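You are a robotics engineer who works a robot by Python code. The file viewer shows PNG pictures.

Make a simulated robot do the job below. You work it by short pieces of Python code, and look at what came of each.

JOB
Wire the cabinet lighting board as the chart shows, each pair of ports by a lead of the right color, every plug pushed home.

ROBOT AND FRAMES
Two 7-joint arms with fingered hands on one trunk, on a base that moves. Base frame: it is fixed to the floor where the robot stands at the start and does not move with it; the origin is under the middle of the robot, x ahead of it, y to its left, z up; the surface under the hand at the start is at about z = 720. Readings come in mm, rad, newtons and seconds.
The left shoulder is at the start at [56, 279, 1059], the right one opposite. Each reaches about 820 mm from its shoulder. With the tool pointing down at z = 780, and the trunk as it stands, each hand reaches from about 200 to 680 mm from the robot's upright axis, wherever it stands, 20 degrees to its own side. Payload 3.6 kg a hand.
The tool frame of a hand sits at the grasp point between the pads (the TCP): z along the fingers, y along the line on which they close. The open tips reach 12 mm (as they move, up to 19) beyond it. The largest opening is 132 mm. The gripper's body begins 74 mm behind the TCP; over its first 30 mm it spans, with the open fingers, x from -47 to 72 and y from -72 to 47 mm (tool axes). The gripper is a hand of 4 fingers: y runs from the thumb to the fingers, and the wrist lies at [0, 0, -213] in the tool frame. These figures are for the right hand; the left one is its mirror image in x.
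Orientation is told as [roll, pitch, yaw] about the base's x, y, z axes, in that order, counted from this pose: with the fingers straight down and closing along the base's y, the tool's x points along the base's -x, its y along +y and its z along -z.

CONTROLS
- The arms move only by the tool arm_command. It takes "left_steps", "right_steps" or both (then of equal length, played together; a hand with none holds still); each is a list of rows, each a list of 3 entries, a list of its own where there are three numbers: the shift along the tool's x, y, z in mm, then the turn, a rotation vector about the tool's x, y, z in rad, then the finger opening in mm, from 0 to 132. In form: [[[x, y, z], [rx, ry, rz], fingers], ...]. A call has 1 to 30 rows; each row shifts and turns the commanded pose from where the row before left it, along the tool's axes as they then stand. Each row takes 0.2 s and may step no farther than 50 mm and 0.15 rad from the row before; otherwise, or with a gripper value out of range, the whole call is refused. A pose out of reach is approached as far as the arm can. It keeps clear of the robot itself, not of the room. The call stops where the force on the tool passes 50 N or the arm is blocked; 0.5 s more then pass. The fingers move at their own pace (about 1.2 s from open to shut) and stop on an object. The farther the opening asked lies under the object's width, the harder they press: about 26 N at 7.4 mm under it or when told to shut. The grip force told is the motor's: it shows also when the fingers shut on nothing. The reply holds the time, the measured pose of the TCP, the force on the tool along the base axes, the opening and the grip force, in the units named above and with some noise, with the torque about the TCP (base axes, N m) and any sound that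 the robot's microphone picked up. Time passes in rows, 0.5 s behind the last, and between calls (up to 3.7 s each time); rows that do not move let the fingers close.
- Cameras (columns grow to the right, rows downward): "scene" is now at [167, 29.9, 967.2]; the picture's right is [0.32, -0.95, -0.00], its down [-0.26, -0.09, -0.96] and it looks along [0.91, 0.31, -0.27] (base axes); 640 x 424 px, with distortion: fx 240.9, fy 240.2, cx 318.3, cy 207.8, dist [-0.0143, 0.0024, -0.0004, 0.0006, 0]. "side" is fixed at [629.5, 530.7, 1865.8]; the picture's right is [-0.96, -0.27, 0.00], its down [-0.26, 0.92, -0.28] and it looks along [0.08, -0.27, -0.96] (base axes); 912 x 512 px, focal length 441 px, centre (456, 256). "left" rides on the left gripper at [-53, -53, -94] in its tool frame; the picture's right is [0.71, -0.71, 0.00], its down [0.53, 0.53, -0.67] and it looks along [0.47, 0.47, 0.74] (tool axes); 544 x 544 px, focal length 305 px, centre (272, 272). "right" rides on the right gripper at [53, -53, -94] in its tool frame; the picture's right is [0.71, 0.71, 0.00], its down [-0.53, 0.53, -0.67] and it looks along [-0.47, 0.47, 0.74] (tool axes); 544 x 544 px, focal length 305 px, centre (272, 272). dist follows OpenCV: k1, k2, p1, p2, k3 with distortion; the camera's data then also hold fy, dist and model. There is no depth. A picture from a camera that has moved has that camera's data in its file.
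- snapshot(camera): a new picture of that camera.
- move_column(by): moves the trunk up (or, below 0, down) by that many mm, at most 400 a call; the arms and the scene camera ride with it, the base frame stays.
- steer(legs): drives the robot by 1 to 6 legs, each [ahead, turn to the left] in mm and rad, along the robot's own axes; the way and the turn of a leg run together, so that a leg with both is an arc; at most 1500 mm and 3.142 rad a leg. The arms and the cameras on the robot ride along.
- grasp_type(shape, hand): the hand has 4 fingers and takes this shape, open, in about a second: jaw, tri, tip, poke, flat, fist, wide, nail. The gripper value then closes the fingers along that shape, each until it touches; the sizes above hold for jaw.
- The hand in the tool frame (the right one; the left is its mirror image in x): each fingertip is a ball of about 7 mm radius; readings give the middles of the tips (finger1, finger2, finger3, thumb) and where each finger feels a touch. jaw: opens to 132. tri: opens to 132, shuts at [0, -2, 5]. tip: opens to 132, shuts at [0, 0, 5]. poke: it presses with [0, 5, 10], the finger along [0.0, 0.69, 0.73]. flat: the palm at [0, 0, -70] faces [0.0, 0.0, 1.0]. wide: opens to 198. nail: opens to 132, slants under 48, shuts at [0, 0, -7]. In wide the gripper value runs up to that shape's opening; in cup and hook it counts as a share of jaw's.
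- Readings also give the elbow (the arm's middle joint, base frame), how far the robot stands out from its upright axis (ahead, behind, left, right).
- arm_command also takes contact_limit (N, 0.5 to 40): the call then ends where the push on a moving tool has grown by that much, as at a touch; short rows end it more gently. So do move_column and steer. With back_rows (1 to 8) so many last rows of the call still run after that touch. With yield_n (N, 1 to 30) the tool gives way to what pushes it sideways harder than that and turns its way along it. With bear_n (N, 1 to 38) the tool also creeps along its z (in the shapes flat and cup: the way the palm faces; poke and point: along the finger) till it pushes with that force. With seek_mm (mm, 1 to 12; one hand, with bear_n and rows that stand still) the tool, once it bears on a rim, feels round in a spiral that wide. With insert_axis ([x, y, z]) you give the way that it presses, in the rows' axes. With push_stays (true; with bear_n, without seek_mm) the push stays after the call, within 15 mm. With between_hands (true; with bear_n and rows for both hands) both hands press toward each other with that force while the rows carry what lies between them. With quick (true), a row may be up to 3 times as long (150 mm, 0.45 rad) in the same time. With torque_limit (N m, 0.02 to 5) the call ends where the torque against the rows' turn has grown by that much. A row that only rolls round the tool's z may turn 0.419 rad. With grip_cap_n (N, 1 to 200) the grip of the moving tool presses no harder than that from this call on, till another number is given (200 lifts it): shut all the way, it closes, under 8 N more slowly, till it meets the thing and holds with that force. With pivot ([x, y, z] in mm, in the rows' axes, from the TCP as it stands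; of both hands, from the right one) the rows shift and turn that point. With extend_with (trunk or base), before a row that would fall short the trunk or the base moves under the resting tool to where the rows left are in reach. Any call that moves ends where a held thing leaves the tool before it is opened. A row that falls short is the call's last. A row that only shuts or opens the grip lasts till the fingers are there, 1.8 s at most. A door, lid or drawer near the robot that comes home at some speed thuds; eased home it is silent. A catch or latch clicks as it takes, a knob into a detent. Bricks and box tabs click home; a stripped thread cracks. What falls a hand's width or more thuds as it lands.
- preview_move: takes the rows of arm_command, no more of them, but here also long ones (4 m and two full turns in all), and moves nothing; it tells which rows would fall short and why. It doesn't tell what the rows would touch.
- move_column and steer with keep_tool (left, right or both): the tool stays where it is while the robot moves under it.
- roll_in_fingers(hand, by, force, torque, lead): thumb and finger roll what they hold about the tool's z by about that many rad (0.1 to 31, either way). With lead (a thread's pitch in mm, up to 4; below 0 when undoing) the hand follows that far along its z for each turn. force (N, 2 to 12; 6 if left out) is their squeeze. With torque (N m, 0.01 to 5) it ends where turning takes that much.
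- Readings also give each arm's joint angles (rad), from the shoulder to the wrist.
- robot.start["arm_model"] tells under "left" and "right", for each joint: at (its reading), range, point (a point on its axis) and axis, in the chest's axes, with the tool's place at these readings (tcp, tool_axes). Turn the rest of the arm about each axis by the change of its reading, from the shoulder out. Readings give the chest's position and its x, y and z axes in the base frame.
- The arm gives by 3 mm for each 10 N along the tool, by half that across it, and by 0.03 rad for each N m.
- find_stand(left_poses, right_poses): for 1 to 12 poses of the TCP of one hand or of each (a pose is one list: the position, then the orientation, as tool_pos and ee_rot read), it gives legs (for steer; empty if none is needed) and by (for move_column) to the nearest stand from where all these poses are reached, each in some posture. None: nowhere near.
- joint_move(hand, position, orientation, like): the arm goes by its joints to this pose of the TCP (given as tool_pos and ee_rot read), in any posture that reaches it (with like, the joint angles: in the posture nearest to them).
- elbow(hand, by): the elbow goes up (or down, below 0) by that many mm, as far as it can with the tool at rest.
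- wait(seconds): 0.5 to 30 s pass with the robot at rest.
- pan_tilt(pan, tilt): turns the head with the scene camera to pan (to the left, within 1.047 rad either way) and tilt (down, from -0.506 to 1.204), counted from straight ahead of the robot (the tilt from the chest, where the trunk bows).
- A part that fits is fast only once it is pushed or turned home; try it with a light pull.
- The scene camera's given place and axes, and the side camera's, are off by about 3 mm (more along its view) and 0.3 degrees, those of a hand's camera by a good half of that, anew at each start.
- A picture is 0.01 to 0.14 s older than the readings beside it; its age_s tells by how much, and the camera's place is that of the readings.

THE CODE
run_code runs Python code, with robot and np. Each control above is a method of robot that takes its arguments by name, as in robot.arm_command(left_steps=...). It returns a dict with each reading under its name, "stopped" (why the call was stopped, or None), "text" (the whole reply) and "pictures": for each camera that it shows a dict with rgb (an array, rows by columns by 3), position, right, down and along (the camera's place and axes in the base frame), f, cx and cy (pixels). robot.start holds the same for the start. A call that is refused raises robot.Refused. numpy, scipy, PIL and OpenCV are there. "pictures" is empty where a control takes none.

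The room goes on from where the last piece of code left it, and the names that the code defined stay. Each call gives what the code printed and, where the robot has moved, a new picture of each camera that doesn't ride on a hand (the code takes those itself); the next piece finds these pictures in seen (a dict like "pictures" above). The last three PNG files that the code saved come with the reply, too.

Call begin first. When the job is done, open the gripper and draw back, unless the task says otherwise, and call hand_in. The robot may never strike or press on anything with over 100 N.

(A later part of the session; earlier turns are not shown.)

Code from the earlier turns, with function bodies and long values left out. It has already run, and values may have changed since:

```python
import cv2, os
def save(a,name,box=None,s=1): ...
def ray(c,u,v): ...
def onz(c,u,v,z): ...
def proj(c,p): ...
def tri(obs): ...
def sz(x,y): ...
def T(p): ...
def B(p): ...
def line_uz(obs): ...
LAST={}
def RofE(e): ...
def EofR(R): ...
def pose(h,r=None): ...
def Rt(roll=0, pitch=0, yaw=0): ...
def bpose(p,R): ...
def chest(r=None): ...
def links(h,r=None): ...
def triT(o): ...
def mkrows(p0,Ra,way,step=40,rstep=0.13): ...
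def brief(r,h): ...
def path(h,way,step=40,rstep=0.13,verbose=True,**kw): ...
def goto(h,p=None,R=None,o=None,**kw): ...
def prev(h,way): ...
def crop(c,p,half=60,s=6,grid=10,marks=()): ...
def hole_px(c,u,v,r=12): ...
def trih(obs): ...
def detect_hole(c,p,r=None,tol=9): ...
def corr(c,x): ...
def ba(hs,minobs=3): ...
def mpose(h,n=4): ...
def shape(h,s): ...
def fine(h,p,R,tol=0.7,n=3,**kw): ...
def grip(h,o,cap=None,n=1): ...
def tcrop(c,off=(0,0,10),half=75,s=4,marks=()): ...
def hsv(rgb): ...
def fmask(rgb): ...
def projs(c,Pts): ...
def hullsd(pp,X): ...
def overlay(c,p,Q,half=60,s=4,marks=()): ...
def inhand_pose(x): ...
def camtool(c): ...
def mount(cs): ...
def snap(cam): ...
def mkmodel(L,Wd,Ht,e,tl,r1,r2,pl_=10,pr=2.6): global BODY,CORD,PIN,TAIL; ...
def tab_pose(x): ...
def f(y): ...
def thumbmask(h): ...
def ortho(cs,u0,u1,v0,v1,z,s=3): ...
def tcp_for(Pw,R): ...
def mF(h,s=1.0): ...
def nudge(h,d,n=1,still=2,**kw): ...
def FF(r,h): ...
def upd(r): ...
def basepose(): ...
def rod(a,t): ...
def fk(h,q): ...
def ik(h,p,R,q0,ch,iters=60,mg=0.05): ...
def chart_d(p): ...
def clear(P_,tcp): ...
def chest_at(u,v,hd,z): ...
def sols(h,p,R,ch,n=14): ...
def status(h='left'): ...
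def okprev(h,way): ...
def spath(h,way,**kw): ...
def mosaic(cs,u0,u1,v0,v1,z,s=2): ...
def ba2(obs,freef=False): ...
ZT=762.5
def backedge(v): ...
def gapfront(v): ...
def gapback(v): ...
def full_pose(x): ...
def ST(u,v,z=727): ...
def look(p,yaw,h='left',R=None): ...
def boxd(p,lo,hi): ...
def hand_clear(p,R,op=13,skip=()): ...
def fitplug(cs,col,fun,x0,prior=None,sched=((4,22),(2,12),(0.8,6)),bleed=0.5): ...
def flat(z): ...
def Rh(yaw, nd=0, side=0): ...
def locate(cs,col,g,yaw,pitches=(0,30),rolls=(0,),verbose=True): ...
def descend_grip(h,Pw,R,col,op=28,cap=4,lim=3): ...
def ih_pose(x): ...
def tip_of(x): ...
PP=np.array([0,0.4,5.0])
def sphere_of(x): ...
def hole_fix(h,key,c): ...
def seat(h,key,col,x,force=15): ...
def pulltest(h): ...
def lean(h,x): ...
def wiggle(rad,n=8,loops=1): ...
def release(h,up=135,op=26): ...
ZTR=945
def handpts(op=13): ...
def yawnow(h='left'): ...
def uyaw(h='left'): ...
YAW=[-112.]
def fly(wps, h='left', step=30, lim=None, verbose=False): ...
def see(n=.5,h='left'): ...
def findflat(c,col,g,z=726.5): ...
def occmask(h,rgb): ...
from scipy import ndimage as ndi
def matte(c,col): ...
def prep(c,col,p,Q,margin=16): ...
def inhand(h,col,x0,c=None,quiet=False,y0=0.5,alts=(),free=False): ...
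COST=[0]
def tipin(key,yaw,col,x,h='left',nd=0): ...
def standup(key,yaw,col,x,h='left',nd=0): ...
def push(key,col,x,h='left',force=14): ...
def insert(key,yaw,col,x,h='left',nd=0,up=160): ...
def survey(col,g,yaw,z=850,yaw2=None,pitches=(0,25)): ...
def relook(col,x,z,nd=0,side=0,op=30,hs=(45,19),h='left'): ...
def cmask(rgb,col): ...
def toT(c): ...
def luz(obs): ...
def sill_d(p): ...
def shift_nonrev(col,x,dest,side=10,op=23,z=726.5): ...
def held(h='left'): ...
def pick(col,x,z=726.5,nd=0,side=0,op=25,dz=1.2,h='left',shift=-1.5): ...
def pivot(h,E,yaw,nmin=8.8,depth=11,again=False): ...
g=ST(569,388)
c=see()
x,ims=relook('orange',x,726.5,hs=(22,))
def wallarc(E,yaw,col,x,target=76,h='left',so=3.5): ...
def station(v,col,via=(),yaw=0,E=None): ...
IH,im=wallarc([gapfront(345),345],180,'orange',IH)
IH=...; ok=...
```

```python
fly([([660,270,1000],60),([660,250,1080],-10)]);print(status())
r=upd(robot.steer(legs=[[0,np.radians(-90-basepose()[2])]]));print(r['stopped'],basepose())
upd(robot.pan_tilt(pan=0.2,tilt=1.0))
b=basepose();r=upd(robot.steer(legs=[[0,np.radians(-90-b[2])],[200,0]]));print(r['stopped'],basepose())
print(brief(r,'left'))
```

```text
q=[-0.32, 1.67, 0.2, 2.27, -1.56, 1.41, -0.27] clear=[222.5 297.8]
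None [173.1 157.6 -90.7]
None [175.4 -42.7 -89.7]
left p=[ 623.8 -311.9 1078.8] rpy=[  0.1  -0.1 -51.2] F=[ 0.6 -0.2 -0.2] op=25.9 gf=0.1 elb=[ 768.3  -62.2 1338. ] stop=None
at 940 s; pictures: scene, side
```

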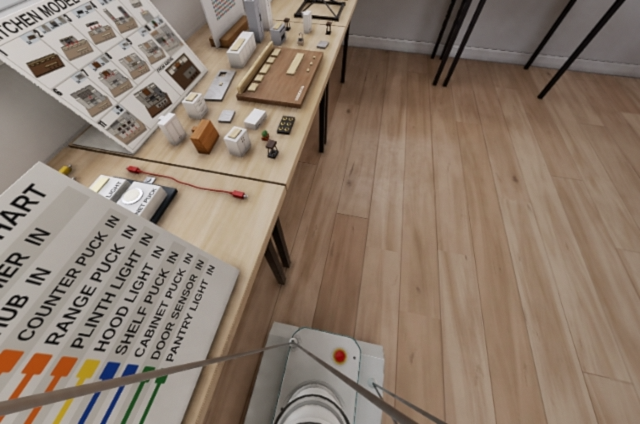

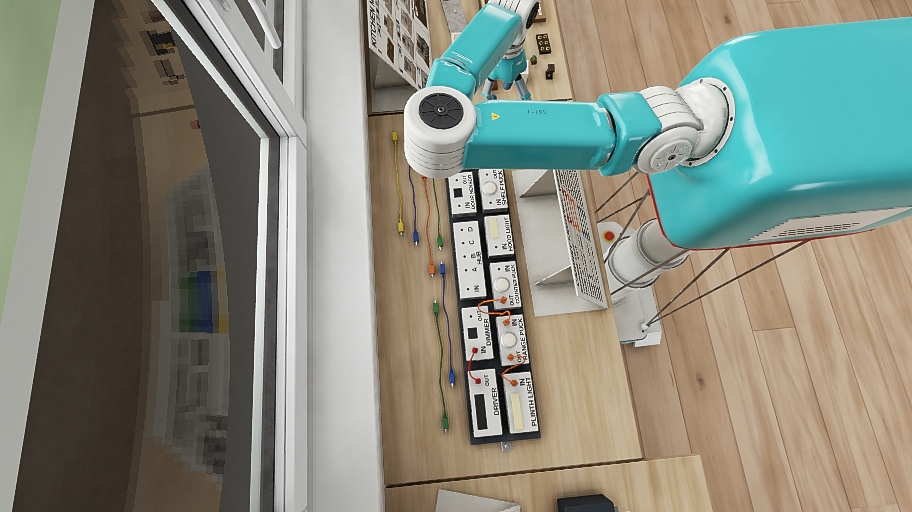

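```python
YAW[0]=-51.
print('sign corner',ST(436,105,720),ST(374,111,720),ST(373,52,980),'plug',ST(450.5,119.5))
r=upd(robot.move_column(by=-70,keep_tool='left'));print(r['stopped'],chest()[0],status())
fly([([700,-430,980],0),([712,-462,830],0)],lim=4);print(status())
c=see();x,im=findflat(c,'red',[716,-478,0])
save(np.hstack([im,cv2.resize(c['rgb'],(440,440))]),'a.png',s=.8)
print(hand_clear(tcp_for([x[0],x[1],728],Rh(x[2])),Rh(x[2]),22))
```

```text
sign corner [ 756.2 -545.5  720. ] [ 942.5 -544.5  720. ] [ 899.5 -526.3  980. ] plug [ 718.4 -486.7  727. ]
None [ 173.6  -45.  1235.2] q=[-0.35, 1.65, 0.5, 2.26, -1.4, 1.64, -0.27] clear=[170.1 170.6]
q=[0.4, 1.13, -0.55, 1.36, -1.92, 1.36, 0.14] clear=[147.1 172.7]
flat [ 713.  -483.1   -3.3] 0.022
{'outer': {'board': 18.8, 'table': 9.0}, 'pinch': {'board': 2.0, 'table': 1.0}}
at 956 s; pictures: scene, side, a.png
```

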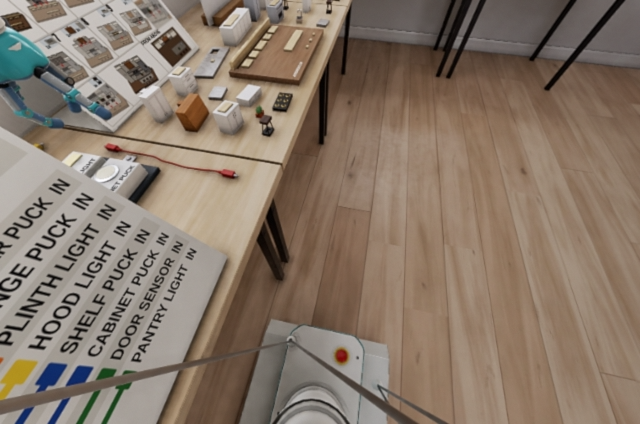

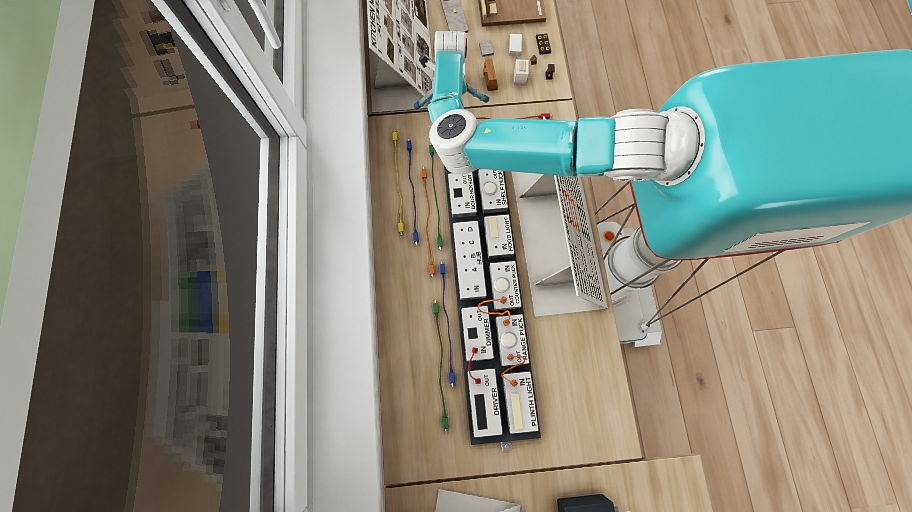

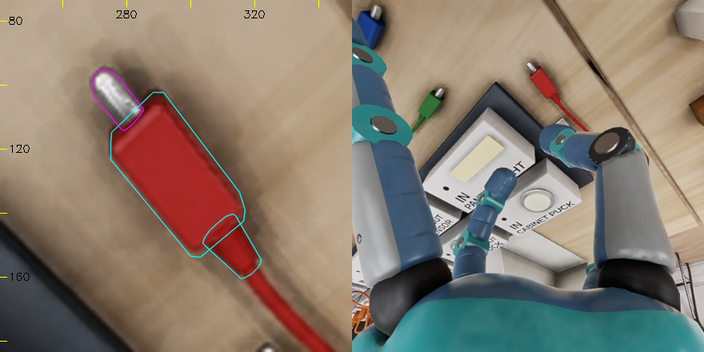

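```python
x,ims=relook('red',x,726.5,hs=(30,),op=26)
IH,im=pick('red',x,shift=0,op=22)
IH=station(-390,'red',via=[([715,-470,805],0)])
grip('left',0,cap=6)
fly([([720,-400,900],10),([660,-410,1040],30),([700,-330,1060],50)],lim=4,step=20);print(status())
c=see(1.5);IH,im=inhand('left','red',IH,c)
save(np.hstack([im,cv2.resize(c['rgb'],(440,440))]),'a.png',s=.7)
```

```text
flat [ 712.6 -483.5   -3. ] 0.026
clear {'outer': {'board': 19.6, 'table': 8.7}, 'pinch': {'board': 2.2, 'table': 0.7}}
at [-1.   0.5  0.5] [ 0.2 -1.   0.9] [None, [0.4, 30.8, 1.7], None, None]
op 10.0 [None, [-0.4, 6.3, 5.2], None, [0.1, -6.9, 6.3]]
ih [-0.4, 0.5, 7.1, 3.6, -2.2, -1.3] c0.039 pinch [-0.5 -2. ] tip [-23.3   1.4   8.5]
pivot end [-0.  -0.2 -0.4] [ 2.  -0.3 -0.6] [None, [-0.6, 6.7, 4.1], None, [-0.2, -6.6, 3.5]]
ih [-2.3, 0.6, 6.4, 40.0, -1.2, 0.3] c0.010 pinch [-2.6  0.4] tip [-19.9   1.1  21.2]
Traceback (most recent call last):
  File "code75", line 4, in <module>
    IH=station(-390,'red',via=[([715,-470,805],0)])
  File "code72", line 19, in station
    if not(42<x[3]<85) or COST[0]>0.12: raise RuntimeError('check pivot')
                                        ^^^^^^^^^^^^^^^^^^^^^^^^^^^^^^^^^
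RuntimeError: check pivot
at 993 s; pictures: scene, side, b.png
```

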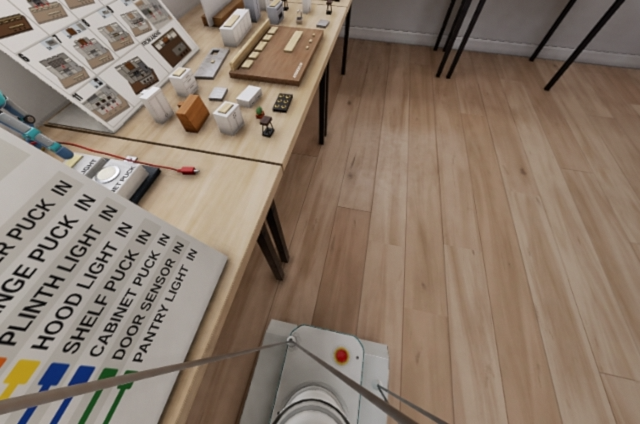

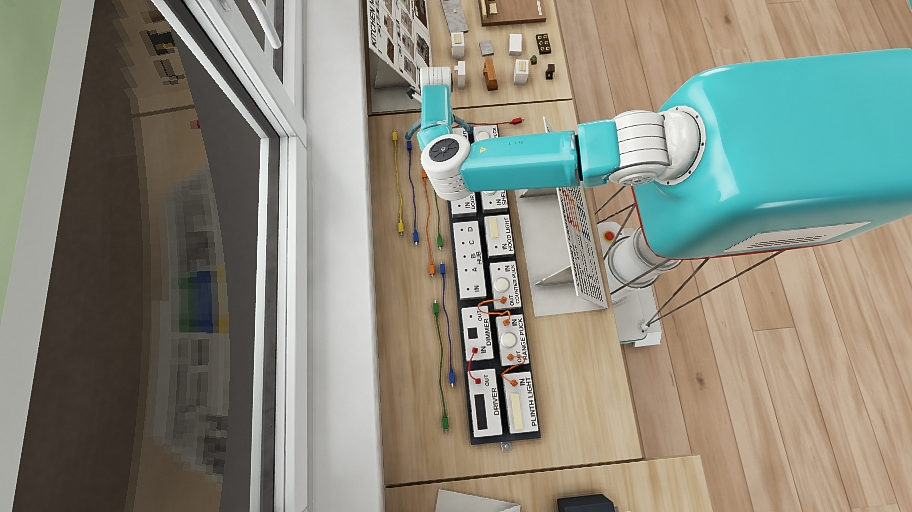

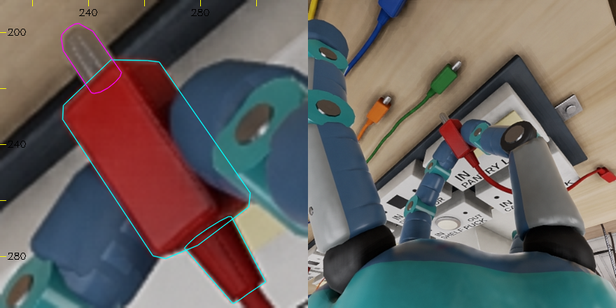

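```python
IH,im=inhand('left','red',[0,0,7,42])
fly([([690,-360,812],0)],lim=4,step=15)
IH,im=wallarc([gapback(-348),-348],0,'red',IH,target=84,so=3);ims=[im]
if IH[3]>58:
    grip('left',0,cap=7)
    fly([([660,-380,900],10),([650,-400,1040],30),([700,-330,1060],50)],lim=4,step=20);print(status())
    c=see(1.5);IH,im=inhand('left','red',IH,c);ims+=[im,cv2.resize(c['rgb'],(440,440))]
save(np.hstack(ims),'a.png',s=.7)
```

```text
ih [-2.3, 0.6, 6.4, 39.9, -1.2, 0.4] c0.010 pinch [-2.6  0.3] tip [-19.9   1.1  21.2]
ih [0.2, 0.5, 8.3, 73.8, -0.3, 0.2] c0.010 pinch [-3.1 -1.1] tip [-6.3  0.6 30.4]
q=[-0.37, 1.56, 0.47, 2.02, -1.51, 1.66, 1.21] clear=[198.4 169.7]
ih [-0.5, 0.6, 7.4, 70.2, 0.2, -1.1] c0.011 pinch [-2.5 -0.4] tip [-8.3  0.5 29.1]
at 1028 s; pictures: scene, side, a.png
```

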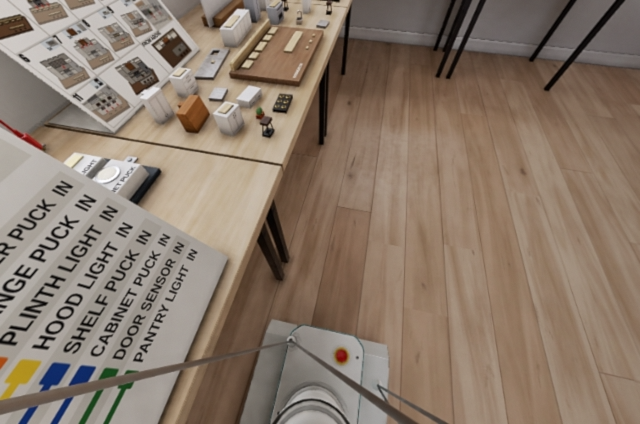

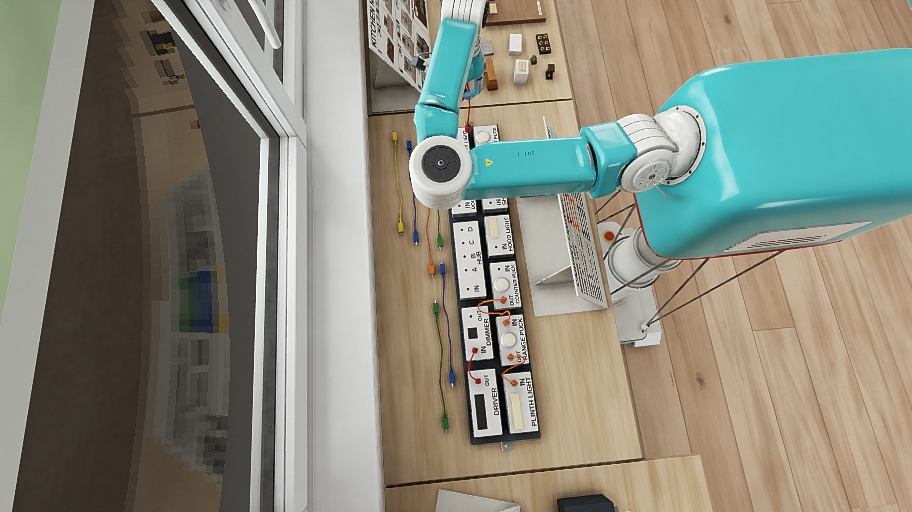

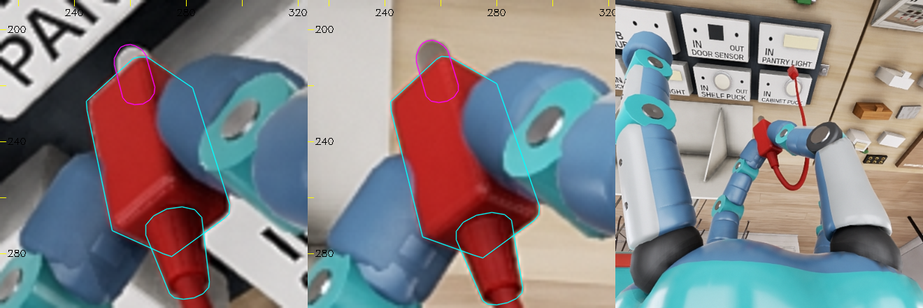

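```python
p2,e=tri([(c,(793-616)/0.7*544/440,72/0.7*544/440),(toT(seen['side']),468,128)]);off=p2-pose('left')[0];print(p2,e,off)
r=upd(robot.steer(legs=[[-245,0]]));print(r['stopped'],basepose(),pose('left')[0])
upd(robot.pan_tilt(pan=1.04,tilt=0.45))
td=np.array([714,-92,ZT+23])-off;print(td)
fly([(td+[0,0,35],50),(td,50),(td+[0,40,-25],55),([722,55,880],60),([720,88,828],65)],step=12,lim=4);print(status())
c=see();IH,im=inhand('left','red',IH,c)
save(np.hstack([im,cv2.resize(c['rgb'],(440,440))]),'a.png',s=.7)
```

```text
[ 685.5 -370.2  856.9] [array([0.7, 3.2]), array([-0.9,  0.6])] [ -14.6  -39.2 -203.7]
None [176.7 204.1 -90.1] [ 697.2  -87.9 1061.3]
[728.6 -52.8 989.2]
q=[-0.85, 0.94, 0.34, 2.09, -2.13, 1.32, 1.12] clear=[158.7 164.4]
ih [-0.1, 0.5, 7.9, 70.4, 1.3, -0.3] c0.013 pinch [-2.8 -0.9] tip [-7.8 -0.  29.6]
at 1050 s; pictures: scene, side, a.png
```

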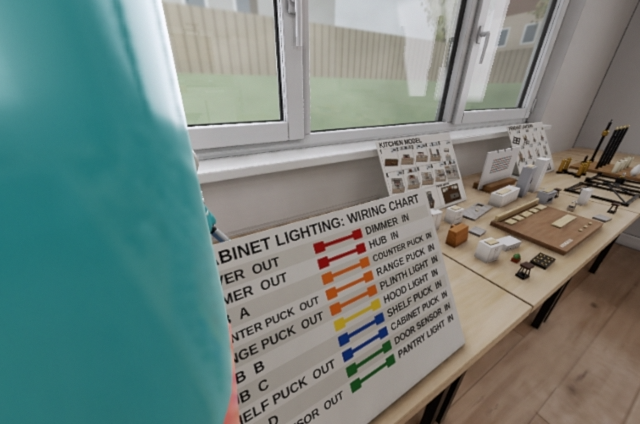

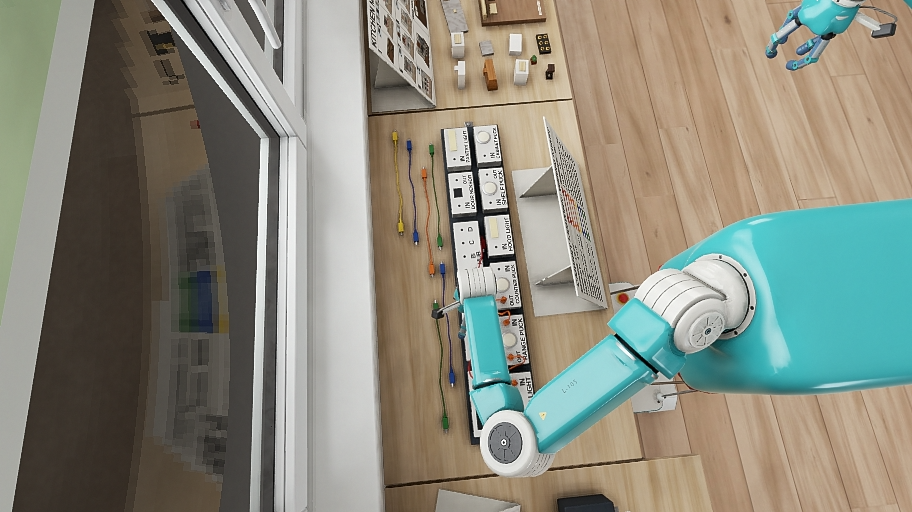

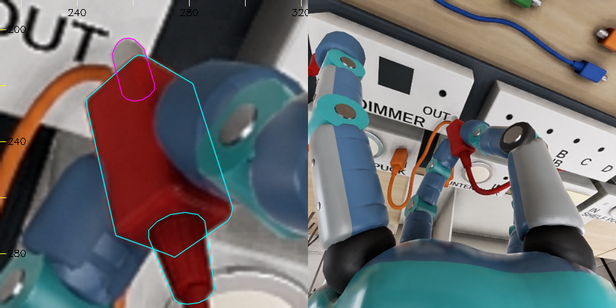

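```python
print(ST(483,245,745))
fly([([715,40,880],60),([705,-40,960],55),([730,-55,1015],55)],step=15,lim=3)
c=see(2.5);sd_=snap('side');q,Q=pose('left')
def blobs(c,col,amin=12):
    m=ndi.binary_opening(cmask(c['rgb'],col),np.ones((3,3)));lab,n=ndi.label(m);out=[]
    for k in range(1,n+1):
        yy,xx=np.nonzero(lab==k)
        if len(xx)>=amin: out.append((round(xx.mean()+.5,1),round(yy.mean()+.5,1),len(xx)))
    return out
print(blobs(c,'red'),q)
save(np.hstack([c['rgb'],cv2.resize(crop(sd_,[715,-90,810],45,6),(544,544))]),'a.png',s=.9)
```

```text
[672.5 -85.3 745. ]
[(np.float64(6.6), np.float64(54.5), 266), (np.float64(318.0), np.float64(167.6), 609), (np.float64(283.3), np.float64(271.4), 3302), (np.float64(8.4), np.float64(509.9), 294)] [ 728.7  -53.8 1016. ]
at 1064 s; pictures: scene, side, a.png
```

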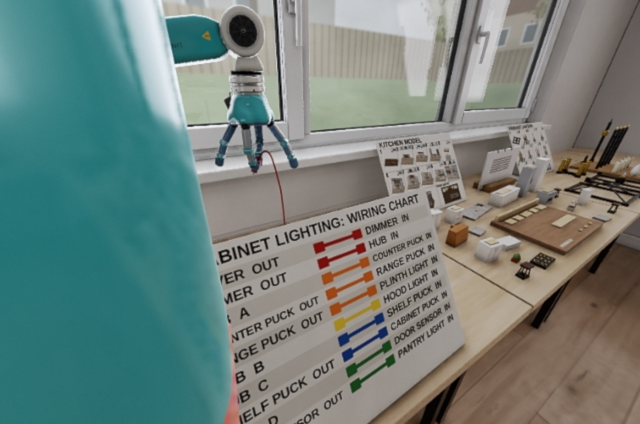

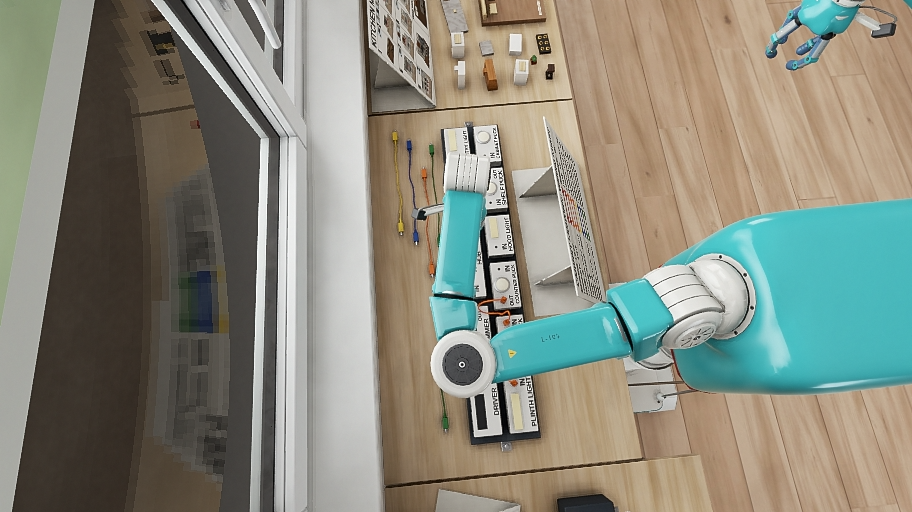

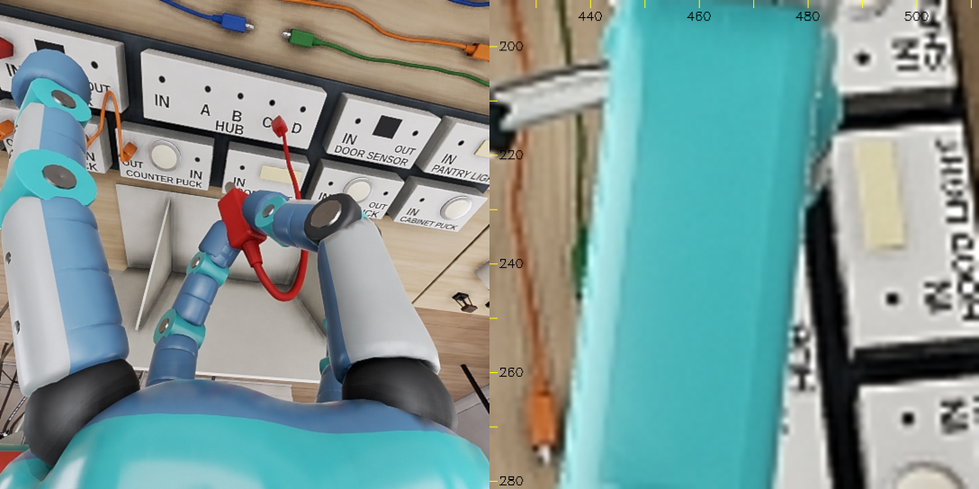

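```python
p2=onz(c,311,140,q[2]-204);off=p2-q;print(p2,off)
def laydown(tip,dirn,off,yaw,yaw_end=None,zs=None,span=205):
    zs=ZT if zs is None else zs
    td=np.array([tip[0],tip[1],zs+23])-off;d=np.array([*dirn,0.])/np.linalg.norm(dirn);L=-off[2]+23-5
    fly([(td+[0,0,25],yaw)],step=15,lim=4);upd(robot.wait(seconds=1.5))
    ye=yaw if yaw_end is None else yaw_end
    way=[(td,yaw)]+[(td+d*s+[0,0,np.sqrt(L*L-s*s)-L-3],yaw+(ye-yaw)*s/span) for s in np.array([.22,.45,.68,.86,1])*span]
    way=[(np.array([p[0],p[1],max(p[2],835)]),y) for p,y in way]
    fly(way,step=10,lim=4);print('laid; hand at',pose('left')[0])
laydown([709,-125],[0,1],off,55,65)
c=see();IH,im=inhand('left','red',IH,c);sd_=snap('side')
save(np.hstack([im,cv2.resize(c['rgb'],(440,440))]),'a.png',s=.7)
```

```text
[714.  -93.1 812. ] [ -14.7  -39.3 -204. ]
laid; hand at [725.  119.3 850.9]
ih [-0.6, 0.6, 7.4, 67.9, -0.1, -1.0] c0.011 pinch [-2.5 -0.4] tip [-9.2  0.7 28.7]
at 1085 s; pictures: scene, side, a.png
```

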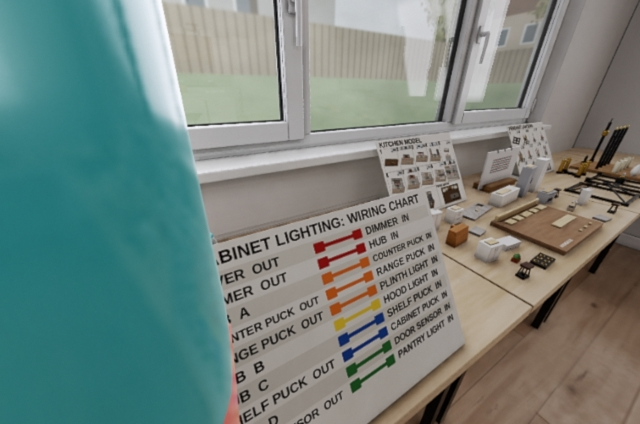

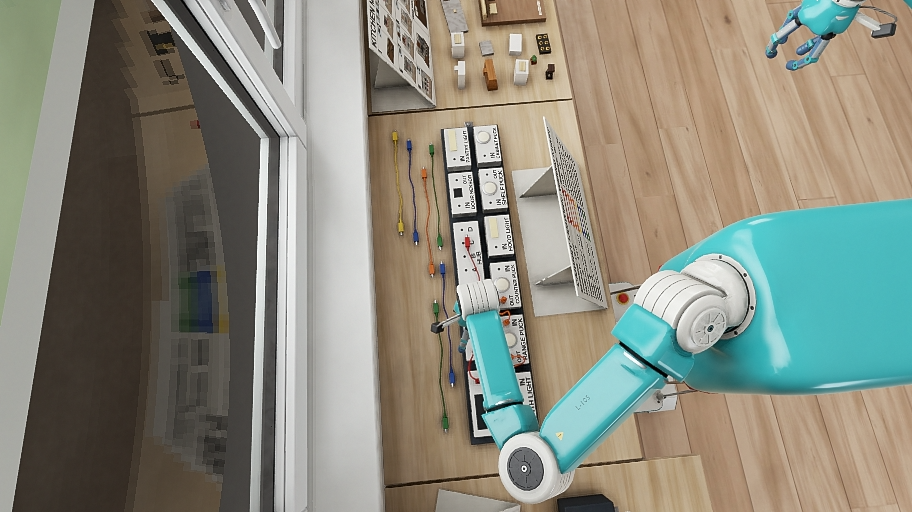

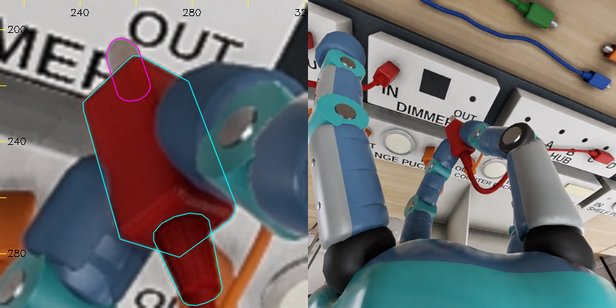

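```python
IH,ok=insert('dimmer out',65,'red',IH);print(status())
```

```text
clear {'outer': {'board': 6.5, 'plugs': 17.8}, 'pinch': {'board': 4.5}}
ih [-0.6, 0.6, 7.4, 68.0, 0.1, -0.8] c0.011 pinch [-2.5 -0.4] tip [-9.2  0.6 28.7]
hole seen off [0.4 0.1]
left p=[721.8  98.7 789.4] rpy=[-0.1  0.1 64.9] F=[-0.9 -1.5  1.4] op=5.8 gf=7.2 elb=[ 665.7  368.5 1095. ] stop=stopped in row 8 (left hand): the force on the tool changed by as much as was asked; the commanded pose now lies on the row's line, as far along as the tool got
ih [-0.2, 0.5, 6.8, 71.1, 0.6, -0.4] c0.012 pinch [-1.7 -0.4] tip [-7.6  0.3 28.5]
sphere [ 0.8 -1.4  0.7] [-0.6 -0.6  2.3]
 lean [5.5 0.3] sphere [ 0.4 -1.2 -1. ] F [-0.5 -1.7  3.8] c0.012 [ 1.1  0.8  6.8 87.4]
 lean [0.1 0.5] sphere [ 0.2 -0.6 -1.3] F [-0.7 -1.1  4.2] c0.016 [ 1.2  0.9  6.8 89.5]
  HEARD snap
 push: tip [-0.3  0.7 -9.9] lean [-0.  -0.1] F [-1.1  0.8 13.9] None snap True [ 1.1  1.1  4.8 90.2]
pull [-2.3  0.8 -3. ] rose 1.7
left p=[726.1 106.3 943. ] rpy=[ 0.3 -0.1 64.8] F=[ 0.3  0.1 -0.6] op=25.7 gf=0.1 elb=[ 678.5  392.5 1151.5] stop=None
SEATED dimmer out 7
q=[-0.97, 0.88, 0.78, 2.29, -1.91, 1.62, 1.07] clear=[170.4 175.5]
at 1121 s; pictures: scene, side, a.png
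```

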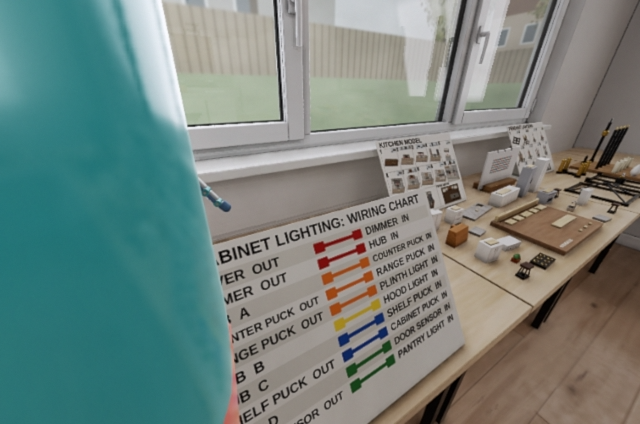

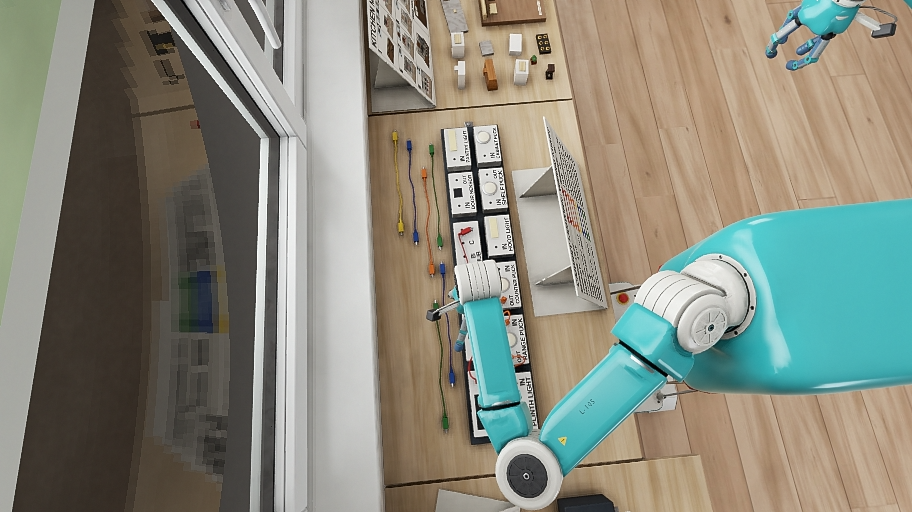

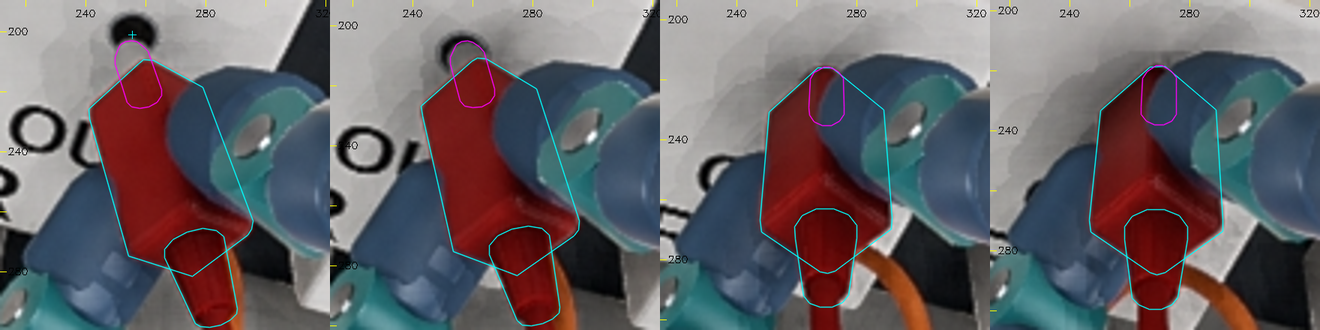

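```python
g=ST(466.5,231,770);g2=ST(472,229,770);hd=np.degrees(np.arctan2(*(g2-g)[1::-1]));print(g,hd)
fly([([720,-60,ZTR],0)]);r=upd(robot.elbow(hand='left',by=70));print(status(),T(LAST['left_elbow']))
fly([([715,-115,ZTR],-140),([713,-115,860],-140)],lim=4);c=see();print(status())
x,im=findflat(c,'red',[g[0]-4,g[1]+2,hd],769.5)
save(np.hstack([im,cv2.resize(c['rgb'],(440,440))]),'a.png',s=.7)
```

```text
[ 713.4 -120.5  770. ] -165.09074556906762
q=[-0.57, 1.58, 0.26, 2.0, -1.65, 1.28, 0.28] clear=[165.9 170.8] [ 765.9  214.  1245.4]
q=[-0.0, 1.39, -0.35, 1.78, -1.83, 1.26, -2.16] clear=[150.2 172.9]
flat [ 711.3 -118.5 -158.8] 0.055
at 1132 s; pictures: scene, side, a.png
```

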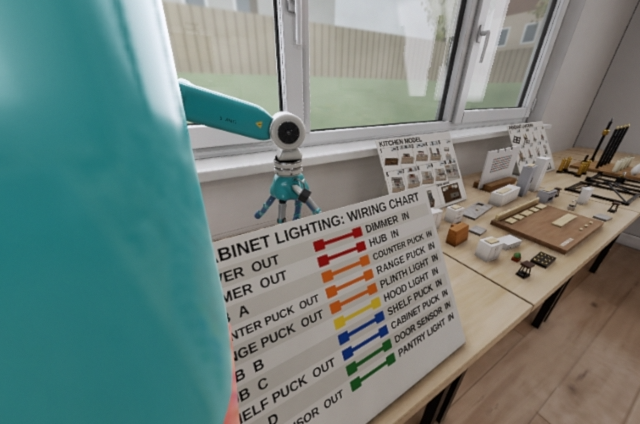

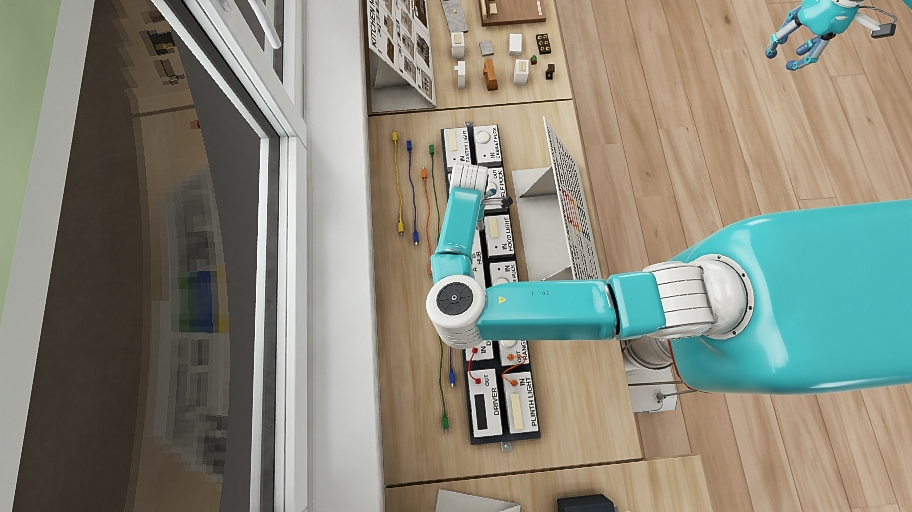

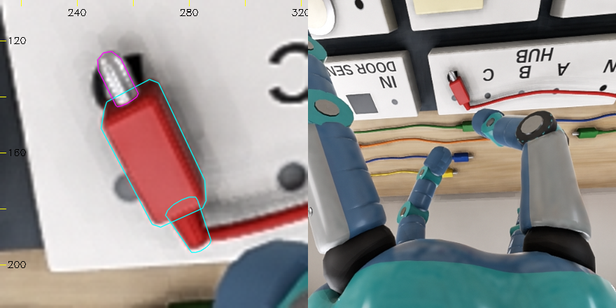

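```python
def pivot(h,E,yaw,nmin=8.8,depth=10,again=False):
    n=np.array([np.cos(np.radians(yaw)),np.sin(np.radians(yaw)),0]);E=np.array([E[0],E[1],ZT])
    def W(d,z,al):
        R=Rh(yaw,al);return (tcp_for(E+n*d+[0,0,z],R),R)
    p,R=W(18,14,0);goto(h,p,R,step=10,verbose=False,contact_limit=5);fine(h,p,R,tol=0.6)
    way=[W(18,4,1),W(18,-2,3),W(17,-7,5),W(14.5,-depth,6),W(11.5,-depth,5.5),W(nmin,-depth+.3,5)]
    r=path(h,way,step=1.6,rstep=0.04,contact_limit=8,verbose=False)
    q,Q=mpose(h,2);e=q-way[-1][0]
    if e@n>0.6 and not r['stopped']:
        nudge(h,-n*(e@n),2,1,contact_limit=6);q,Q=mpose(h,1);e=q-way[-1][0]
    print('pivot end',e,FF(LAST,h))
    grip(h,0,cap=7,n=2)
    p,R=W(14,-6,5);p2,R2=W(16,38,0)
    path(h,[(p,R),(p2,R2)],step=8,verbose=False,contact_limit=5)
def station(v,col,via=(),yaw=0,E=None):
    E=[backedge(v),v] if E is None else E
    n=np.array([np.cos(np.radians(yaw)),np.sin(np.radians(yaw))])
    fly(list(via)+[([*(np.array(E)+18*n),800],yaw)],lim=4,step=20)
    pivot('left',E,yaw)
    c=snap('left');x,im=inhand('left',col,[0,0,7,62],c,alts=(40,))
    save(np.hstack([im,cv2.resize(c['rgb'],(440,440))]),'b.png',s=.7)
    if not(36<x[3]<85) or COST[0]>0.12: raise RuntimeError('check pivot')
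    return x
x,ims=relook('red',x,769.5,hs=(22,))
IH,im=pick('red',x,z=769.3,dz=0.8,shift=0)
IH=station(-30,'red',via=[([715,-80,850],-150),([745,-55,875],-75),([765,-45,860],0)]);print(status())
```

```text
flat [ 710.7 -117.8 -158.5] 0.038
clear {'outer': {'board': 8.6}, 'pinch': {'board': 0.6}}
at [0.6 0.9 0.9] [0.  0.1 0.2] None
op 5.6 [None, [-0.1, 6.9, 5.7], None, [-0.4, -6.0, 6.1]]
ih [0.1, 0.6, 8.0, -1.6, 0.6, -0.6] c0.037 pinch [ 0.2 -3. ] tip [-22.9   0.3   7.3]
pivot end [-0.7  0.6 -0.1] [ 2.2 -0.3 -0.2]
ih [-0.9, 0.4, 9.9, 62.3, 1.7, 0.6] c0.010 pinch [-4.8 -1.5] tip [-11.5  -0.3  30.3]
q=[-0.39, 1.28, -0.1, 1.74, -1.93, 1.14, 0.09] clear=[181.9 127.3]
at 1175 s; pictures: scene, side, b.png
```

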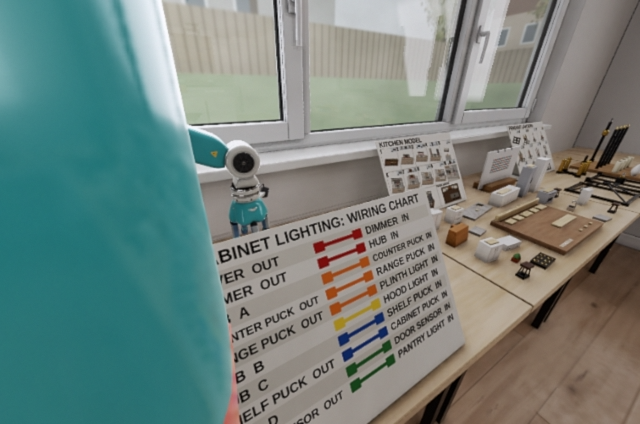

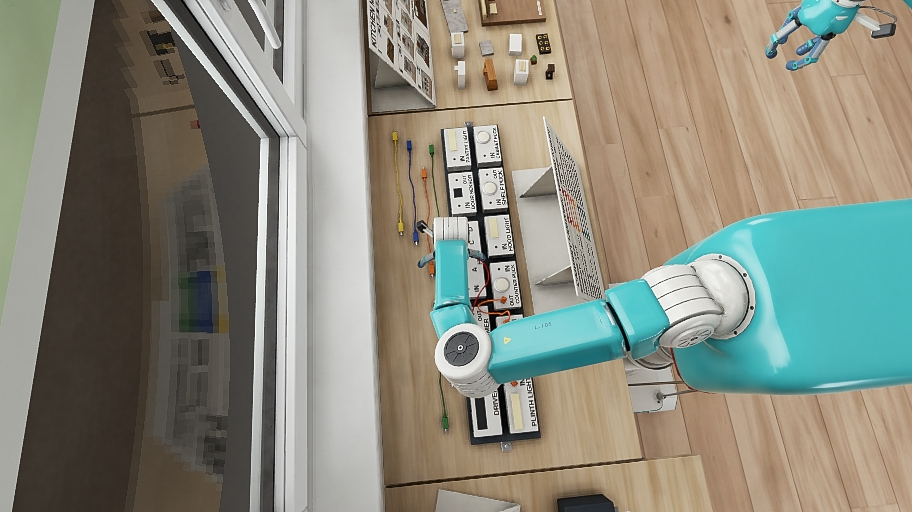

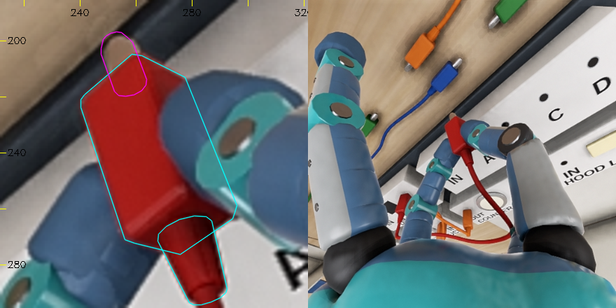

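```python
fly([([745,5,825],-55)],lim=4,step=15)
IH,ok=insert('hub in',-55,'red',IH);print(status())
if ok:
    fly([([715,-40,ZTR],-45)]);c=see();save(c['rgb'],'b.png')
```

```text
clear {'outer': {'board': 6.5, 'plugs': 20.6}, 'pinch': {'board': 4.5}}
ih [-1.2, 0.3, 8.9, 63.0, 3.7, 0.6] c0.047 pinch [-4.  -0.7] tip [-11.6  -1.2  29.3]
hole seen off [-0.4  0.7]
left p=[718.9  47.3 788. ] rpy=[  0.1   0.1 -55.5] F=[-1.2  0.4  3.1] op=4.1 gf=6.8 elb=[ 756.9  262.3 1190.3] stop=stopped in row 8 (left hand): the force on the tool changed by as much as was asked; the commanded pose now lies on the row's line, as far along as the tool got
ih [-0.7, 0.3, 9.1, 63.5, 4.9, -0.3] c0.013 pinch [-4.  -1.2] tip [-10.9  -1.7  29.6]
sphere [ 0.5  2.1 -1.9] [-1.7  0.6  3.2]
 lean [-1.7  0.5] sphere [-0.4  0.8 -3.3] F [-1.1  1.7  1.5] c0.011 [ 1.4  0.7  9.8 91.2]
  HEARD snap
 push: tip [ -0.2   1.3 -11.5] lean [-0.8 -0.1] F [-1.8  3.8 14.2] None snap True [ 1.3  1.   6.7 90.4]
pull [-1.7  2.1 -2.2] rose 1.5
left p=[727.2  34.8 945.6] rpy=[  0.3   0.1 -55. ] F=[1.2 0.3 0.6] op=26.1 gf=0.1 elb=[ 735.1  321.2 1197. ] stop=None
SEATED hub in 8
q=[-0.88, 1.2, 0.62, 2.18, -1.82, 1.47, -0.83] clear=[171.2 175.8]
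at 1214 s; pictures: scene, side, a.png, b.png
```

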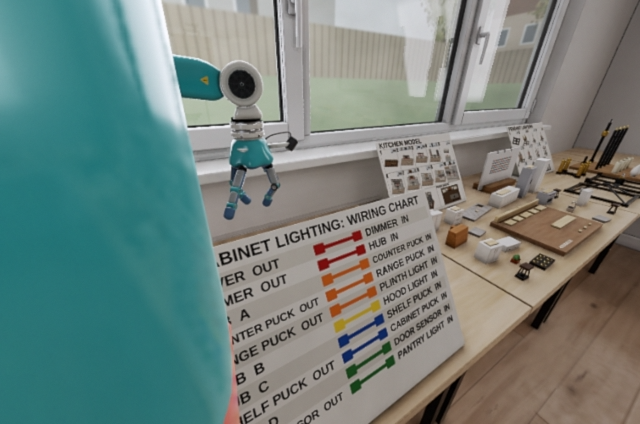

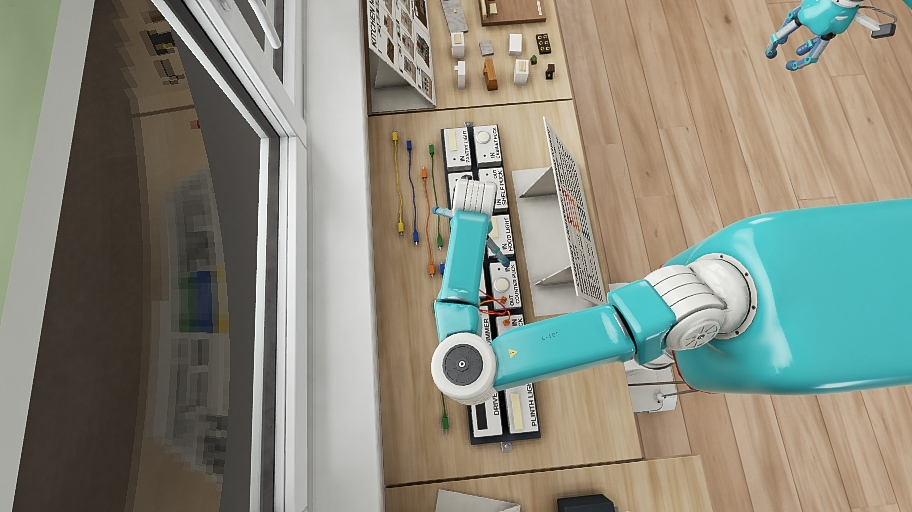

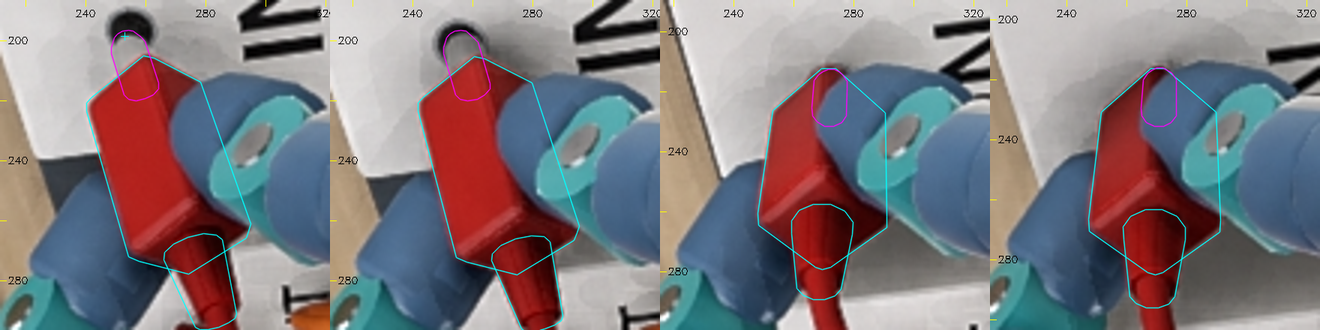

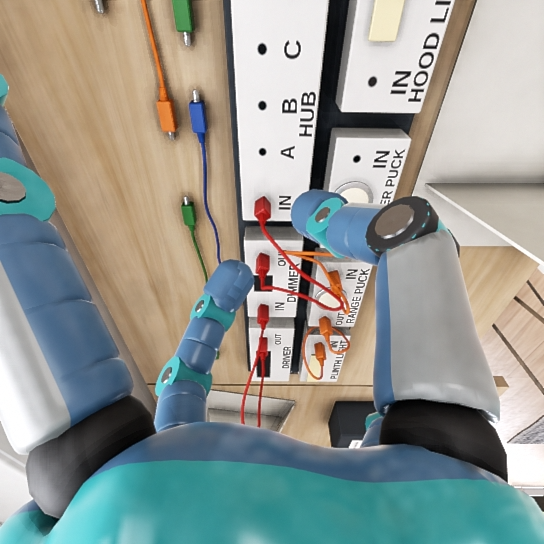

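```python
fly([([730,-60,985],-70)])
r=upd(robot.steer(legs=[[125,0]]));print(r['stopped'],basepose())
def approach(col,g,side=0,z=726.5):
    yaw=g[2]
    fly([([g[0]-8,g[1],ZTR],yaw),([g[0],g[1],z+75],yaw,0,side)],lim=4);c=see()
    x,im=findflat(c,col,g,z)
    if COST[0]>9: pass
    x,ims=relook(col,x,z,side=side,hs=(24,),op=28);print(status())
    return x,ims[0]
x,im0=approach('orange',[807,-314,-90])
IH,im=pick('orange',x,shift=0);save(np.hstack([im0,im]),'a.png',s=.6)
IH=station(-232,'orange',via=[([795,-290,800],-80),([770,-245,815],-20)]);print(status())
```

```text
None [171.9  80.8 -90.2]
flat [ 805.8 -314.1  -90.5] 0.020
flat [ 807.4 -315.1  -90. ] 0.030
q=[0.39, 0.99, -0.48, 0.84, -1.94, 1.2, -1.88] clear=[127.1  76.5]
clear {'outer': {'table': 8.7}, 'pinch': {'board': 22.8, 'table': 0.7}}
at [-1.1 -0.6 -0.7] [ 0.3  0.2 -0.1] None
op 9.1 [None, [0.1, 7.5, 5.1], None, [-0.6, -5.5, 6.2]]
ih [-0.6, 0.8, 4.2, -1.6, -0.2, -0.1] c0.044 pinch [-0.6  0.8] tip [-23.6   0.8   3.6]
pivot end [-1.6  0.3  0.7] [ 1.   0.2 -0.2]
ih [-1.0, 0.6, 5.6, 67.4, 0.1, 0.1] c0.017 pinch [-0.9  0.7] tip [-9.8  0.5 26.8]
q=[-0.09, 1.1, -0.12, 1.54, -2.05, 1.35, 0.01] clear=[140.8 130.5]
at 1268 s; pictures: scene, side, a.png, b.png
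```

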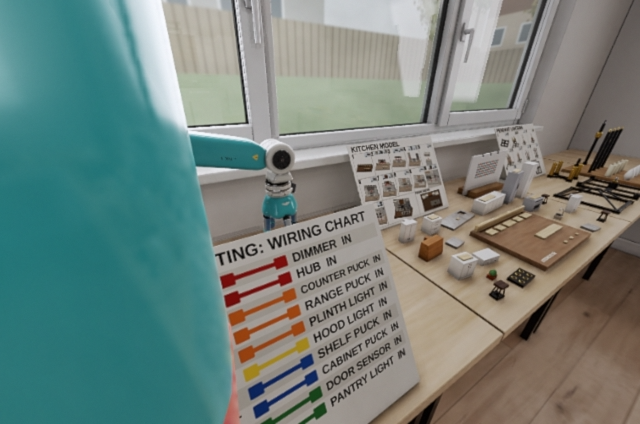

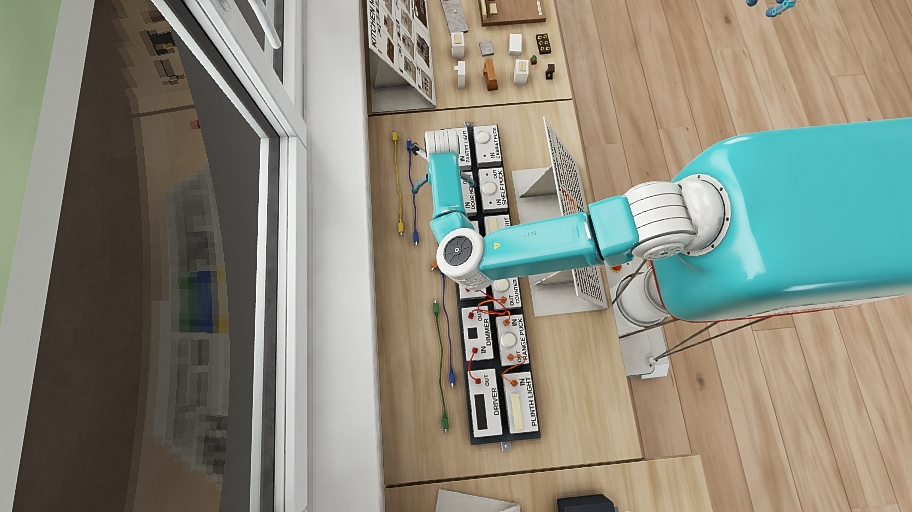

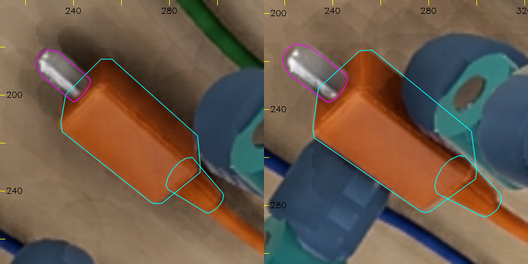

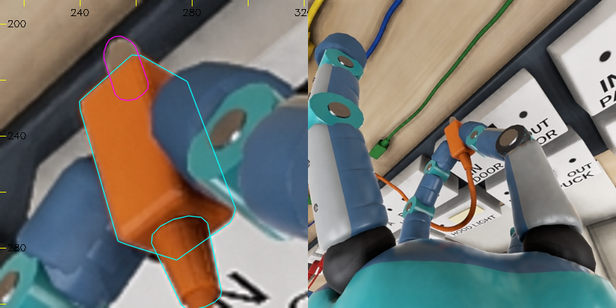

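```python
def hang(col,h='left'):
    c=see(2.5);sd_=snap('side');q,Q=pose(h)
    m=ndi.binary_opening(cmask(c['rgb'],col),np.ones((7,7)));lab,n=ndi.label(m);best=None
    for k in range(1,n+1):
        yy,xx=np.nonzero(lab==k);P_=onz(c,xx.mean()+.5,yy.mean()+.5,q[2]-205);d=np.linalg.norm((P_-q)[:2])
        if yy.mean()<200 and len(xx)<700 and d<90 and (best is None or d<best[0]): best=(d,xx.mean()+.5,yy.mean()+.5,P_)
    if best is None: save(c['rgb'],'a.png');raise RuntimeError('no hanging plug seen')
    fits=[fitplug([c],col,full_pose,[*best[3],0,88,ro],prior=[40,40,40,20,8,60],sched=((2,10),(1,6),(.7,4))) for ro in (0,30,60)]
    x,cost=min(fits,key=lambda f:f[1]);print('fit off',x[:3]-q,x[3:],'%.3f'%cost)
    marks=[onz(c,best[1],best[2],q[2]-z) for z in (180,200,220,240)]
    save(np.hstack([overlay(c,*full_pose(x),half=40,s=5),crop(sd_,best[3],25,8,0,marks=marks),cv2.resize(c['rgb'],(400,400))]),'a.png',s=.8)
    return x[:3]-q,c,best
fly([([790,-150,900],10),([800,-60,1050],30),([722,-190,1050],55)],lim=4,step=20);print(status())
off,c,best=hang('orange');IH,im=inhand('left','orange',IH,c)
```

```text
q=[-0.67, 1.59, 0.66, 2.0, -1.5, 1.56, 1.21] clear=[204.2 172.8]
fit off [ -45.8  -13.7 -220. ] [  1.1  87.4 -12.6] 0.018
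ih [-0.8, 0.6, 6.0, 56.9, -1.3, -0.3] c0.038 pinch [-1.3  0.1] tip [-13.3   1.1  25.3]
at 1290 s; pictures: scene, side, a.png
```

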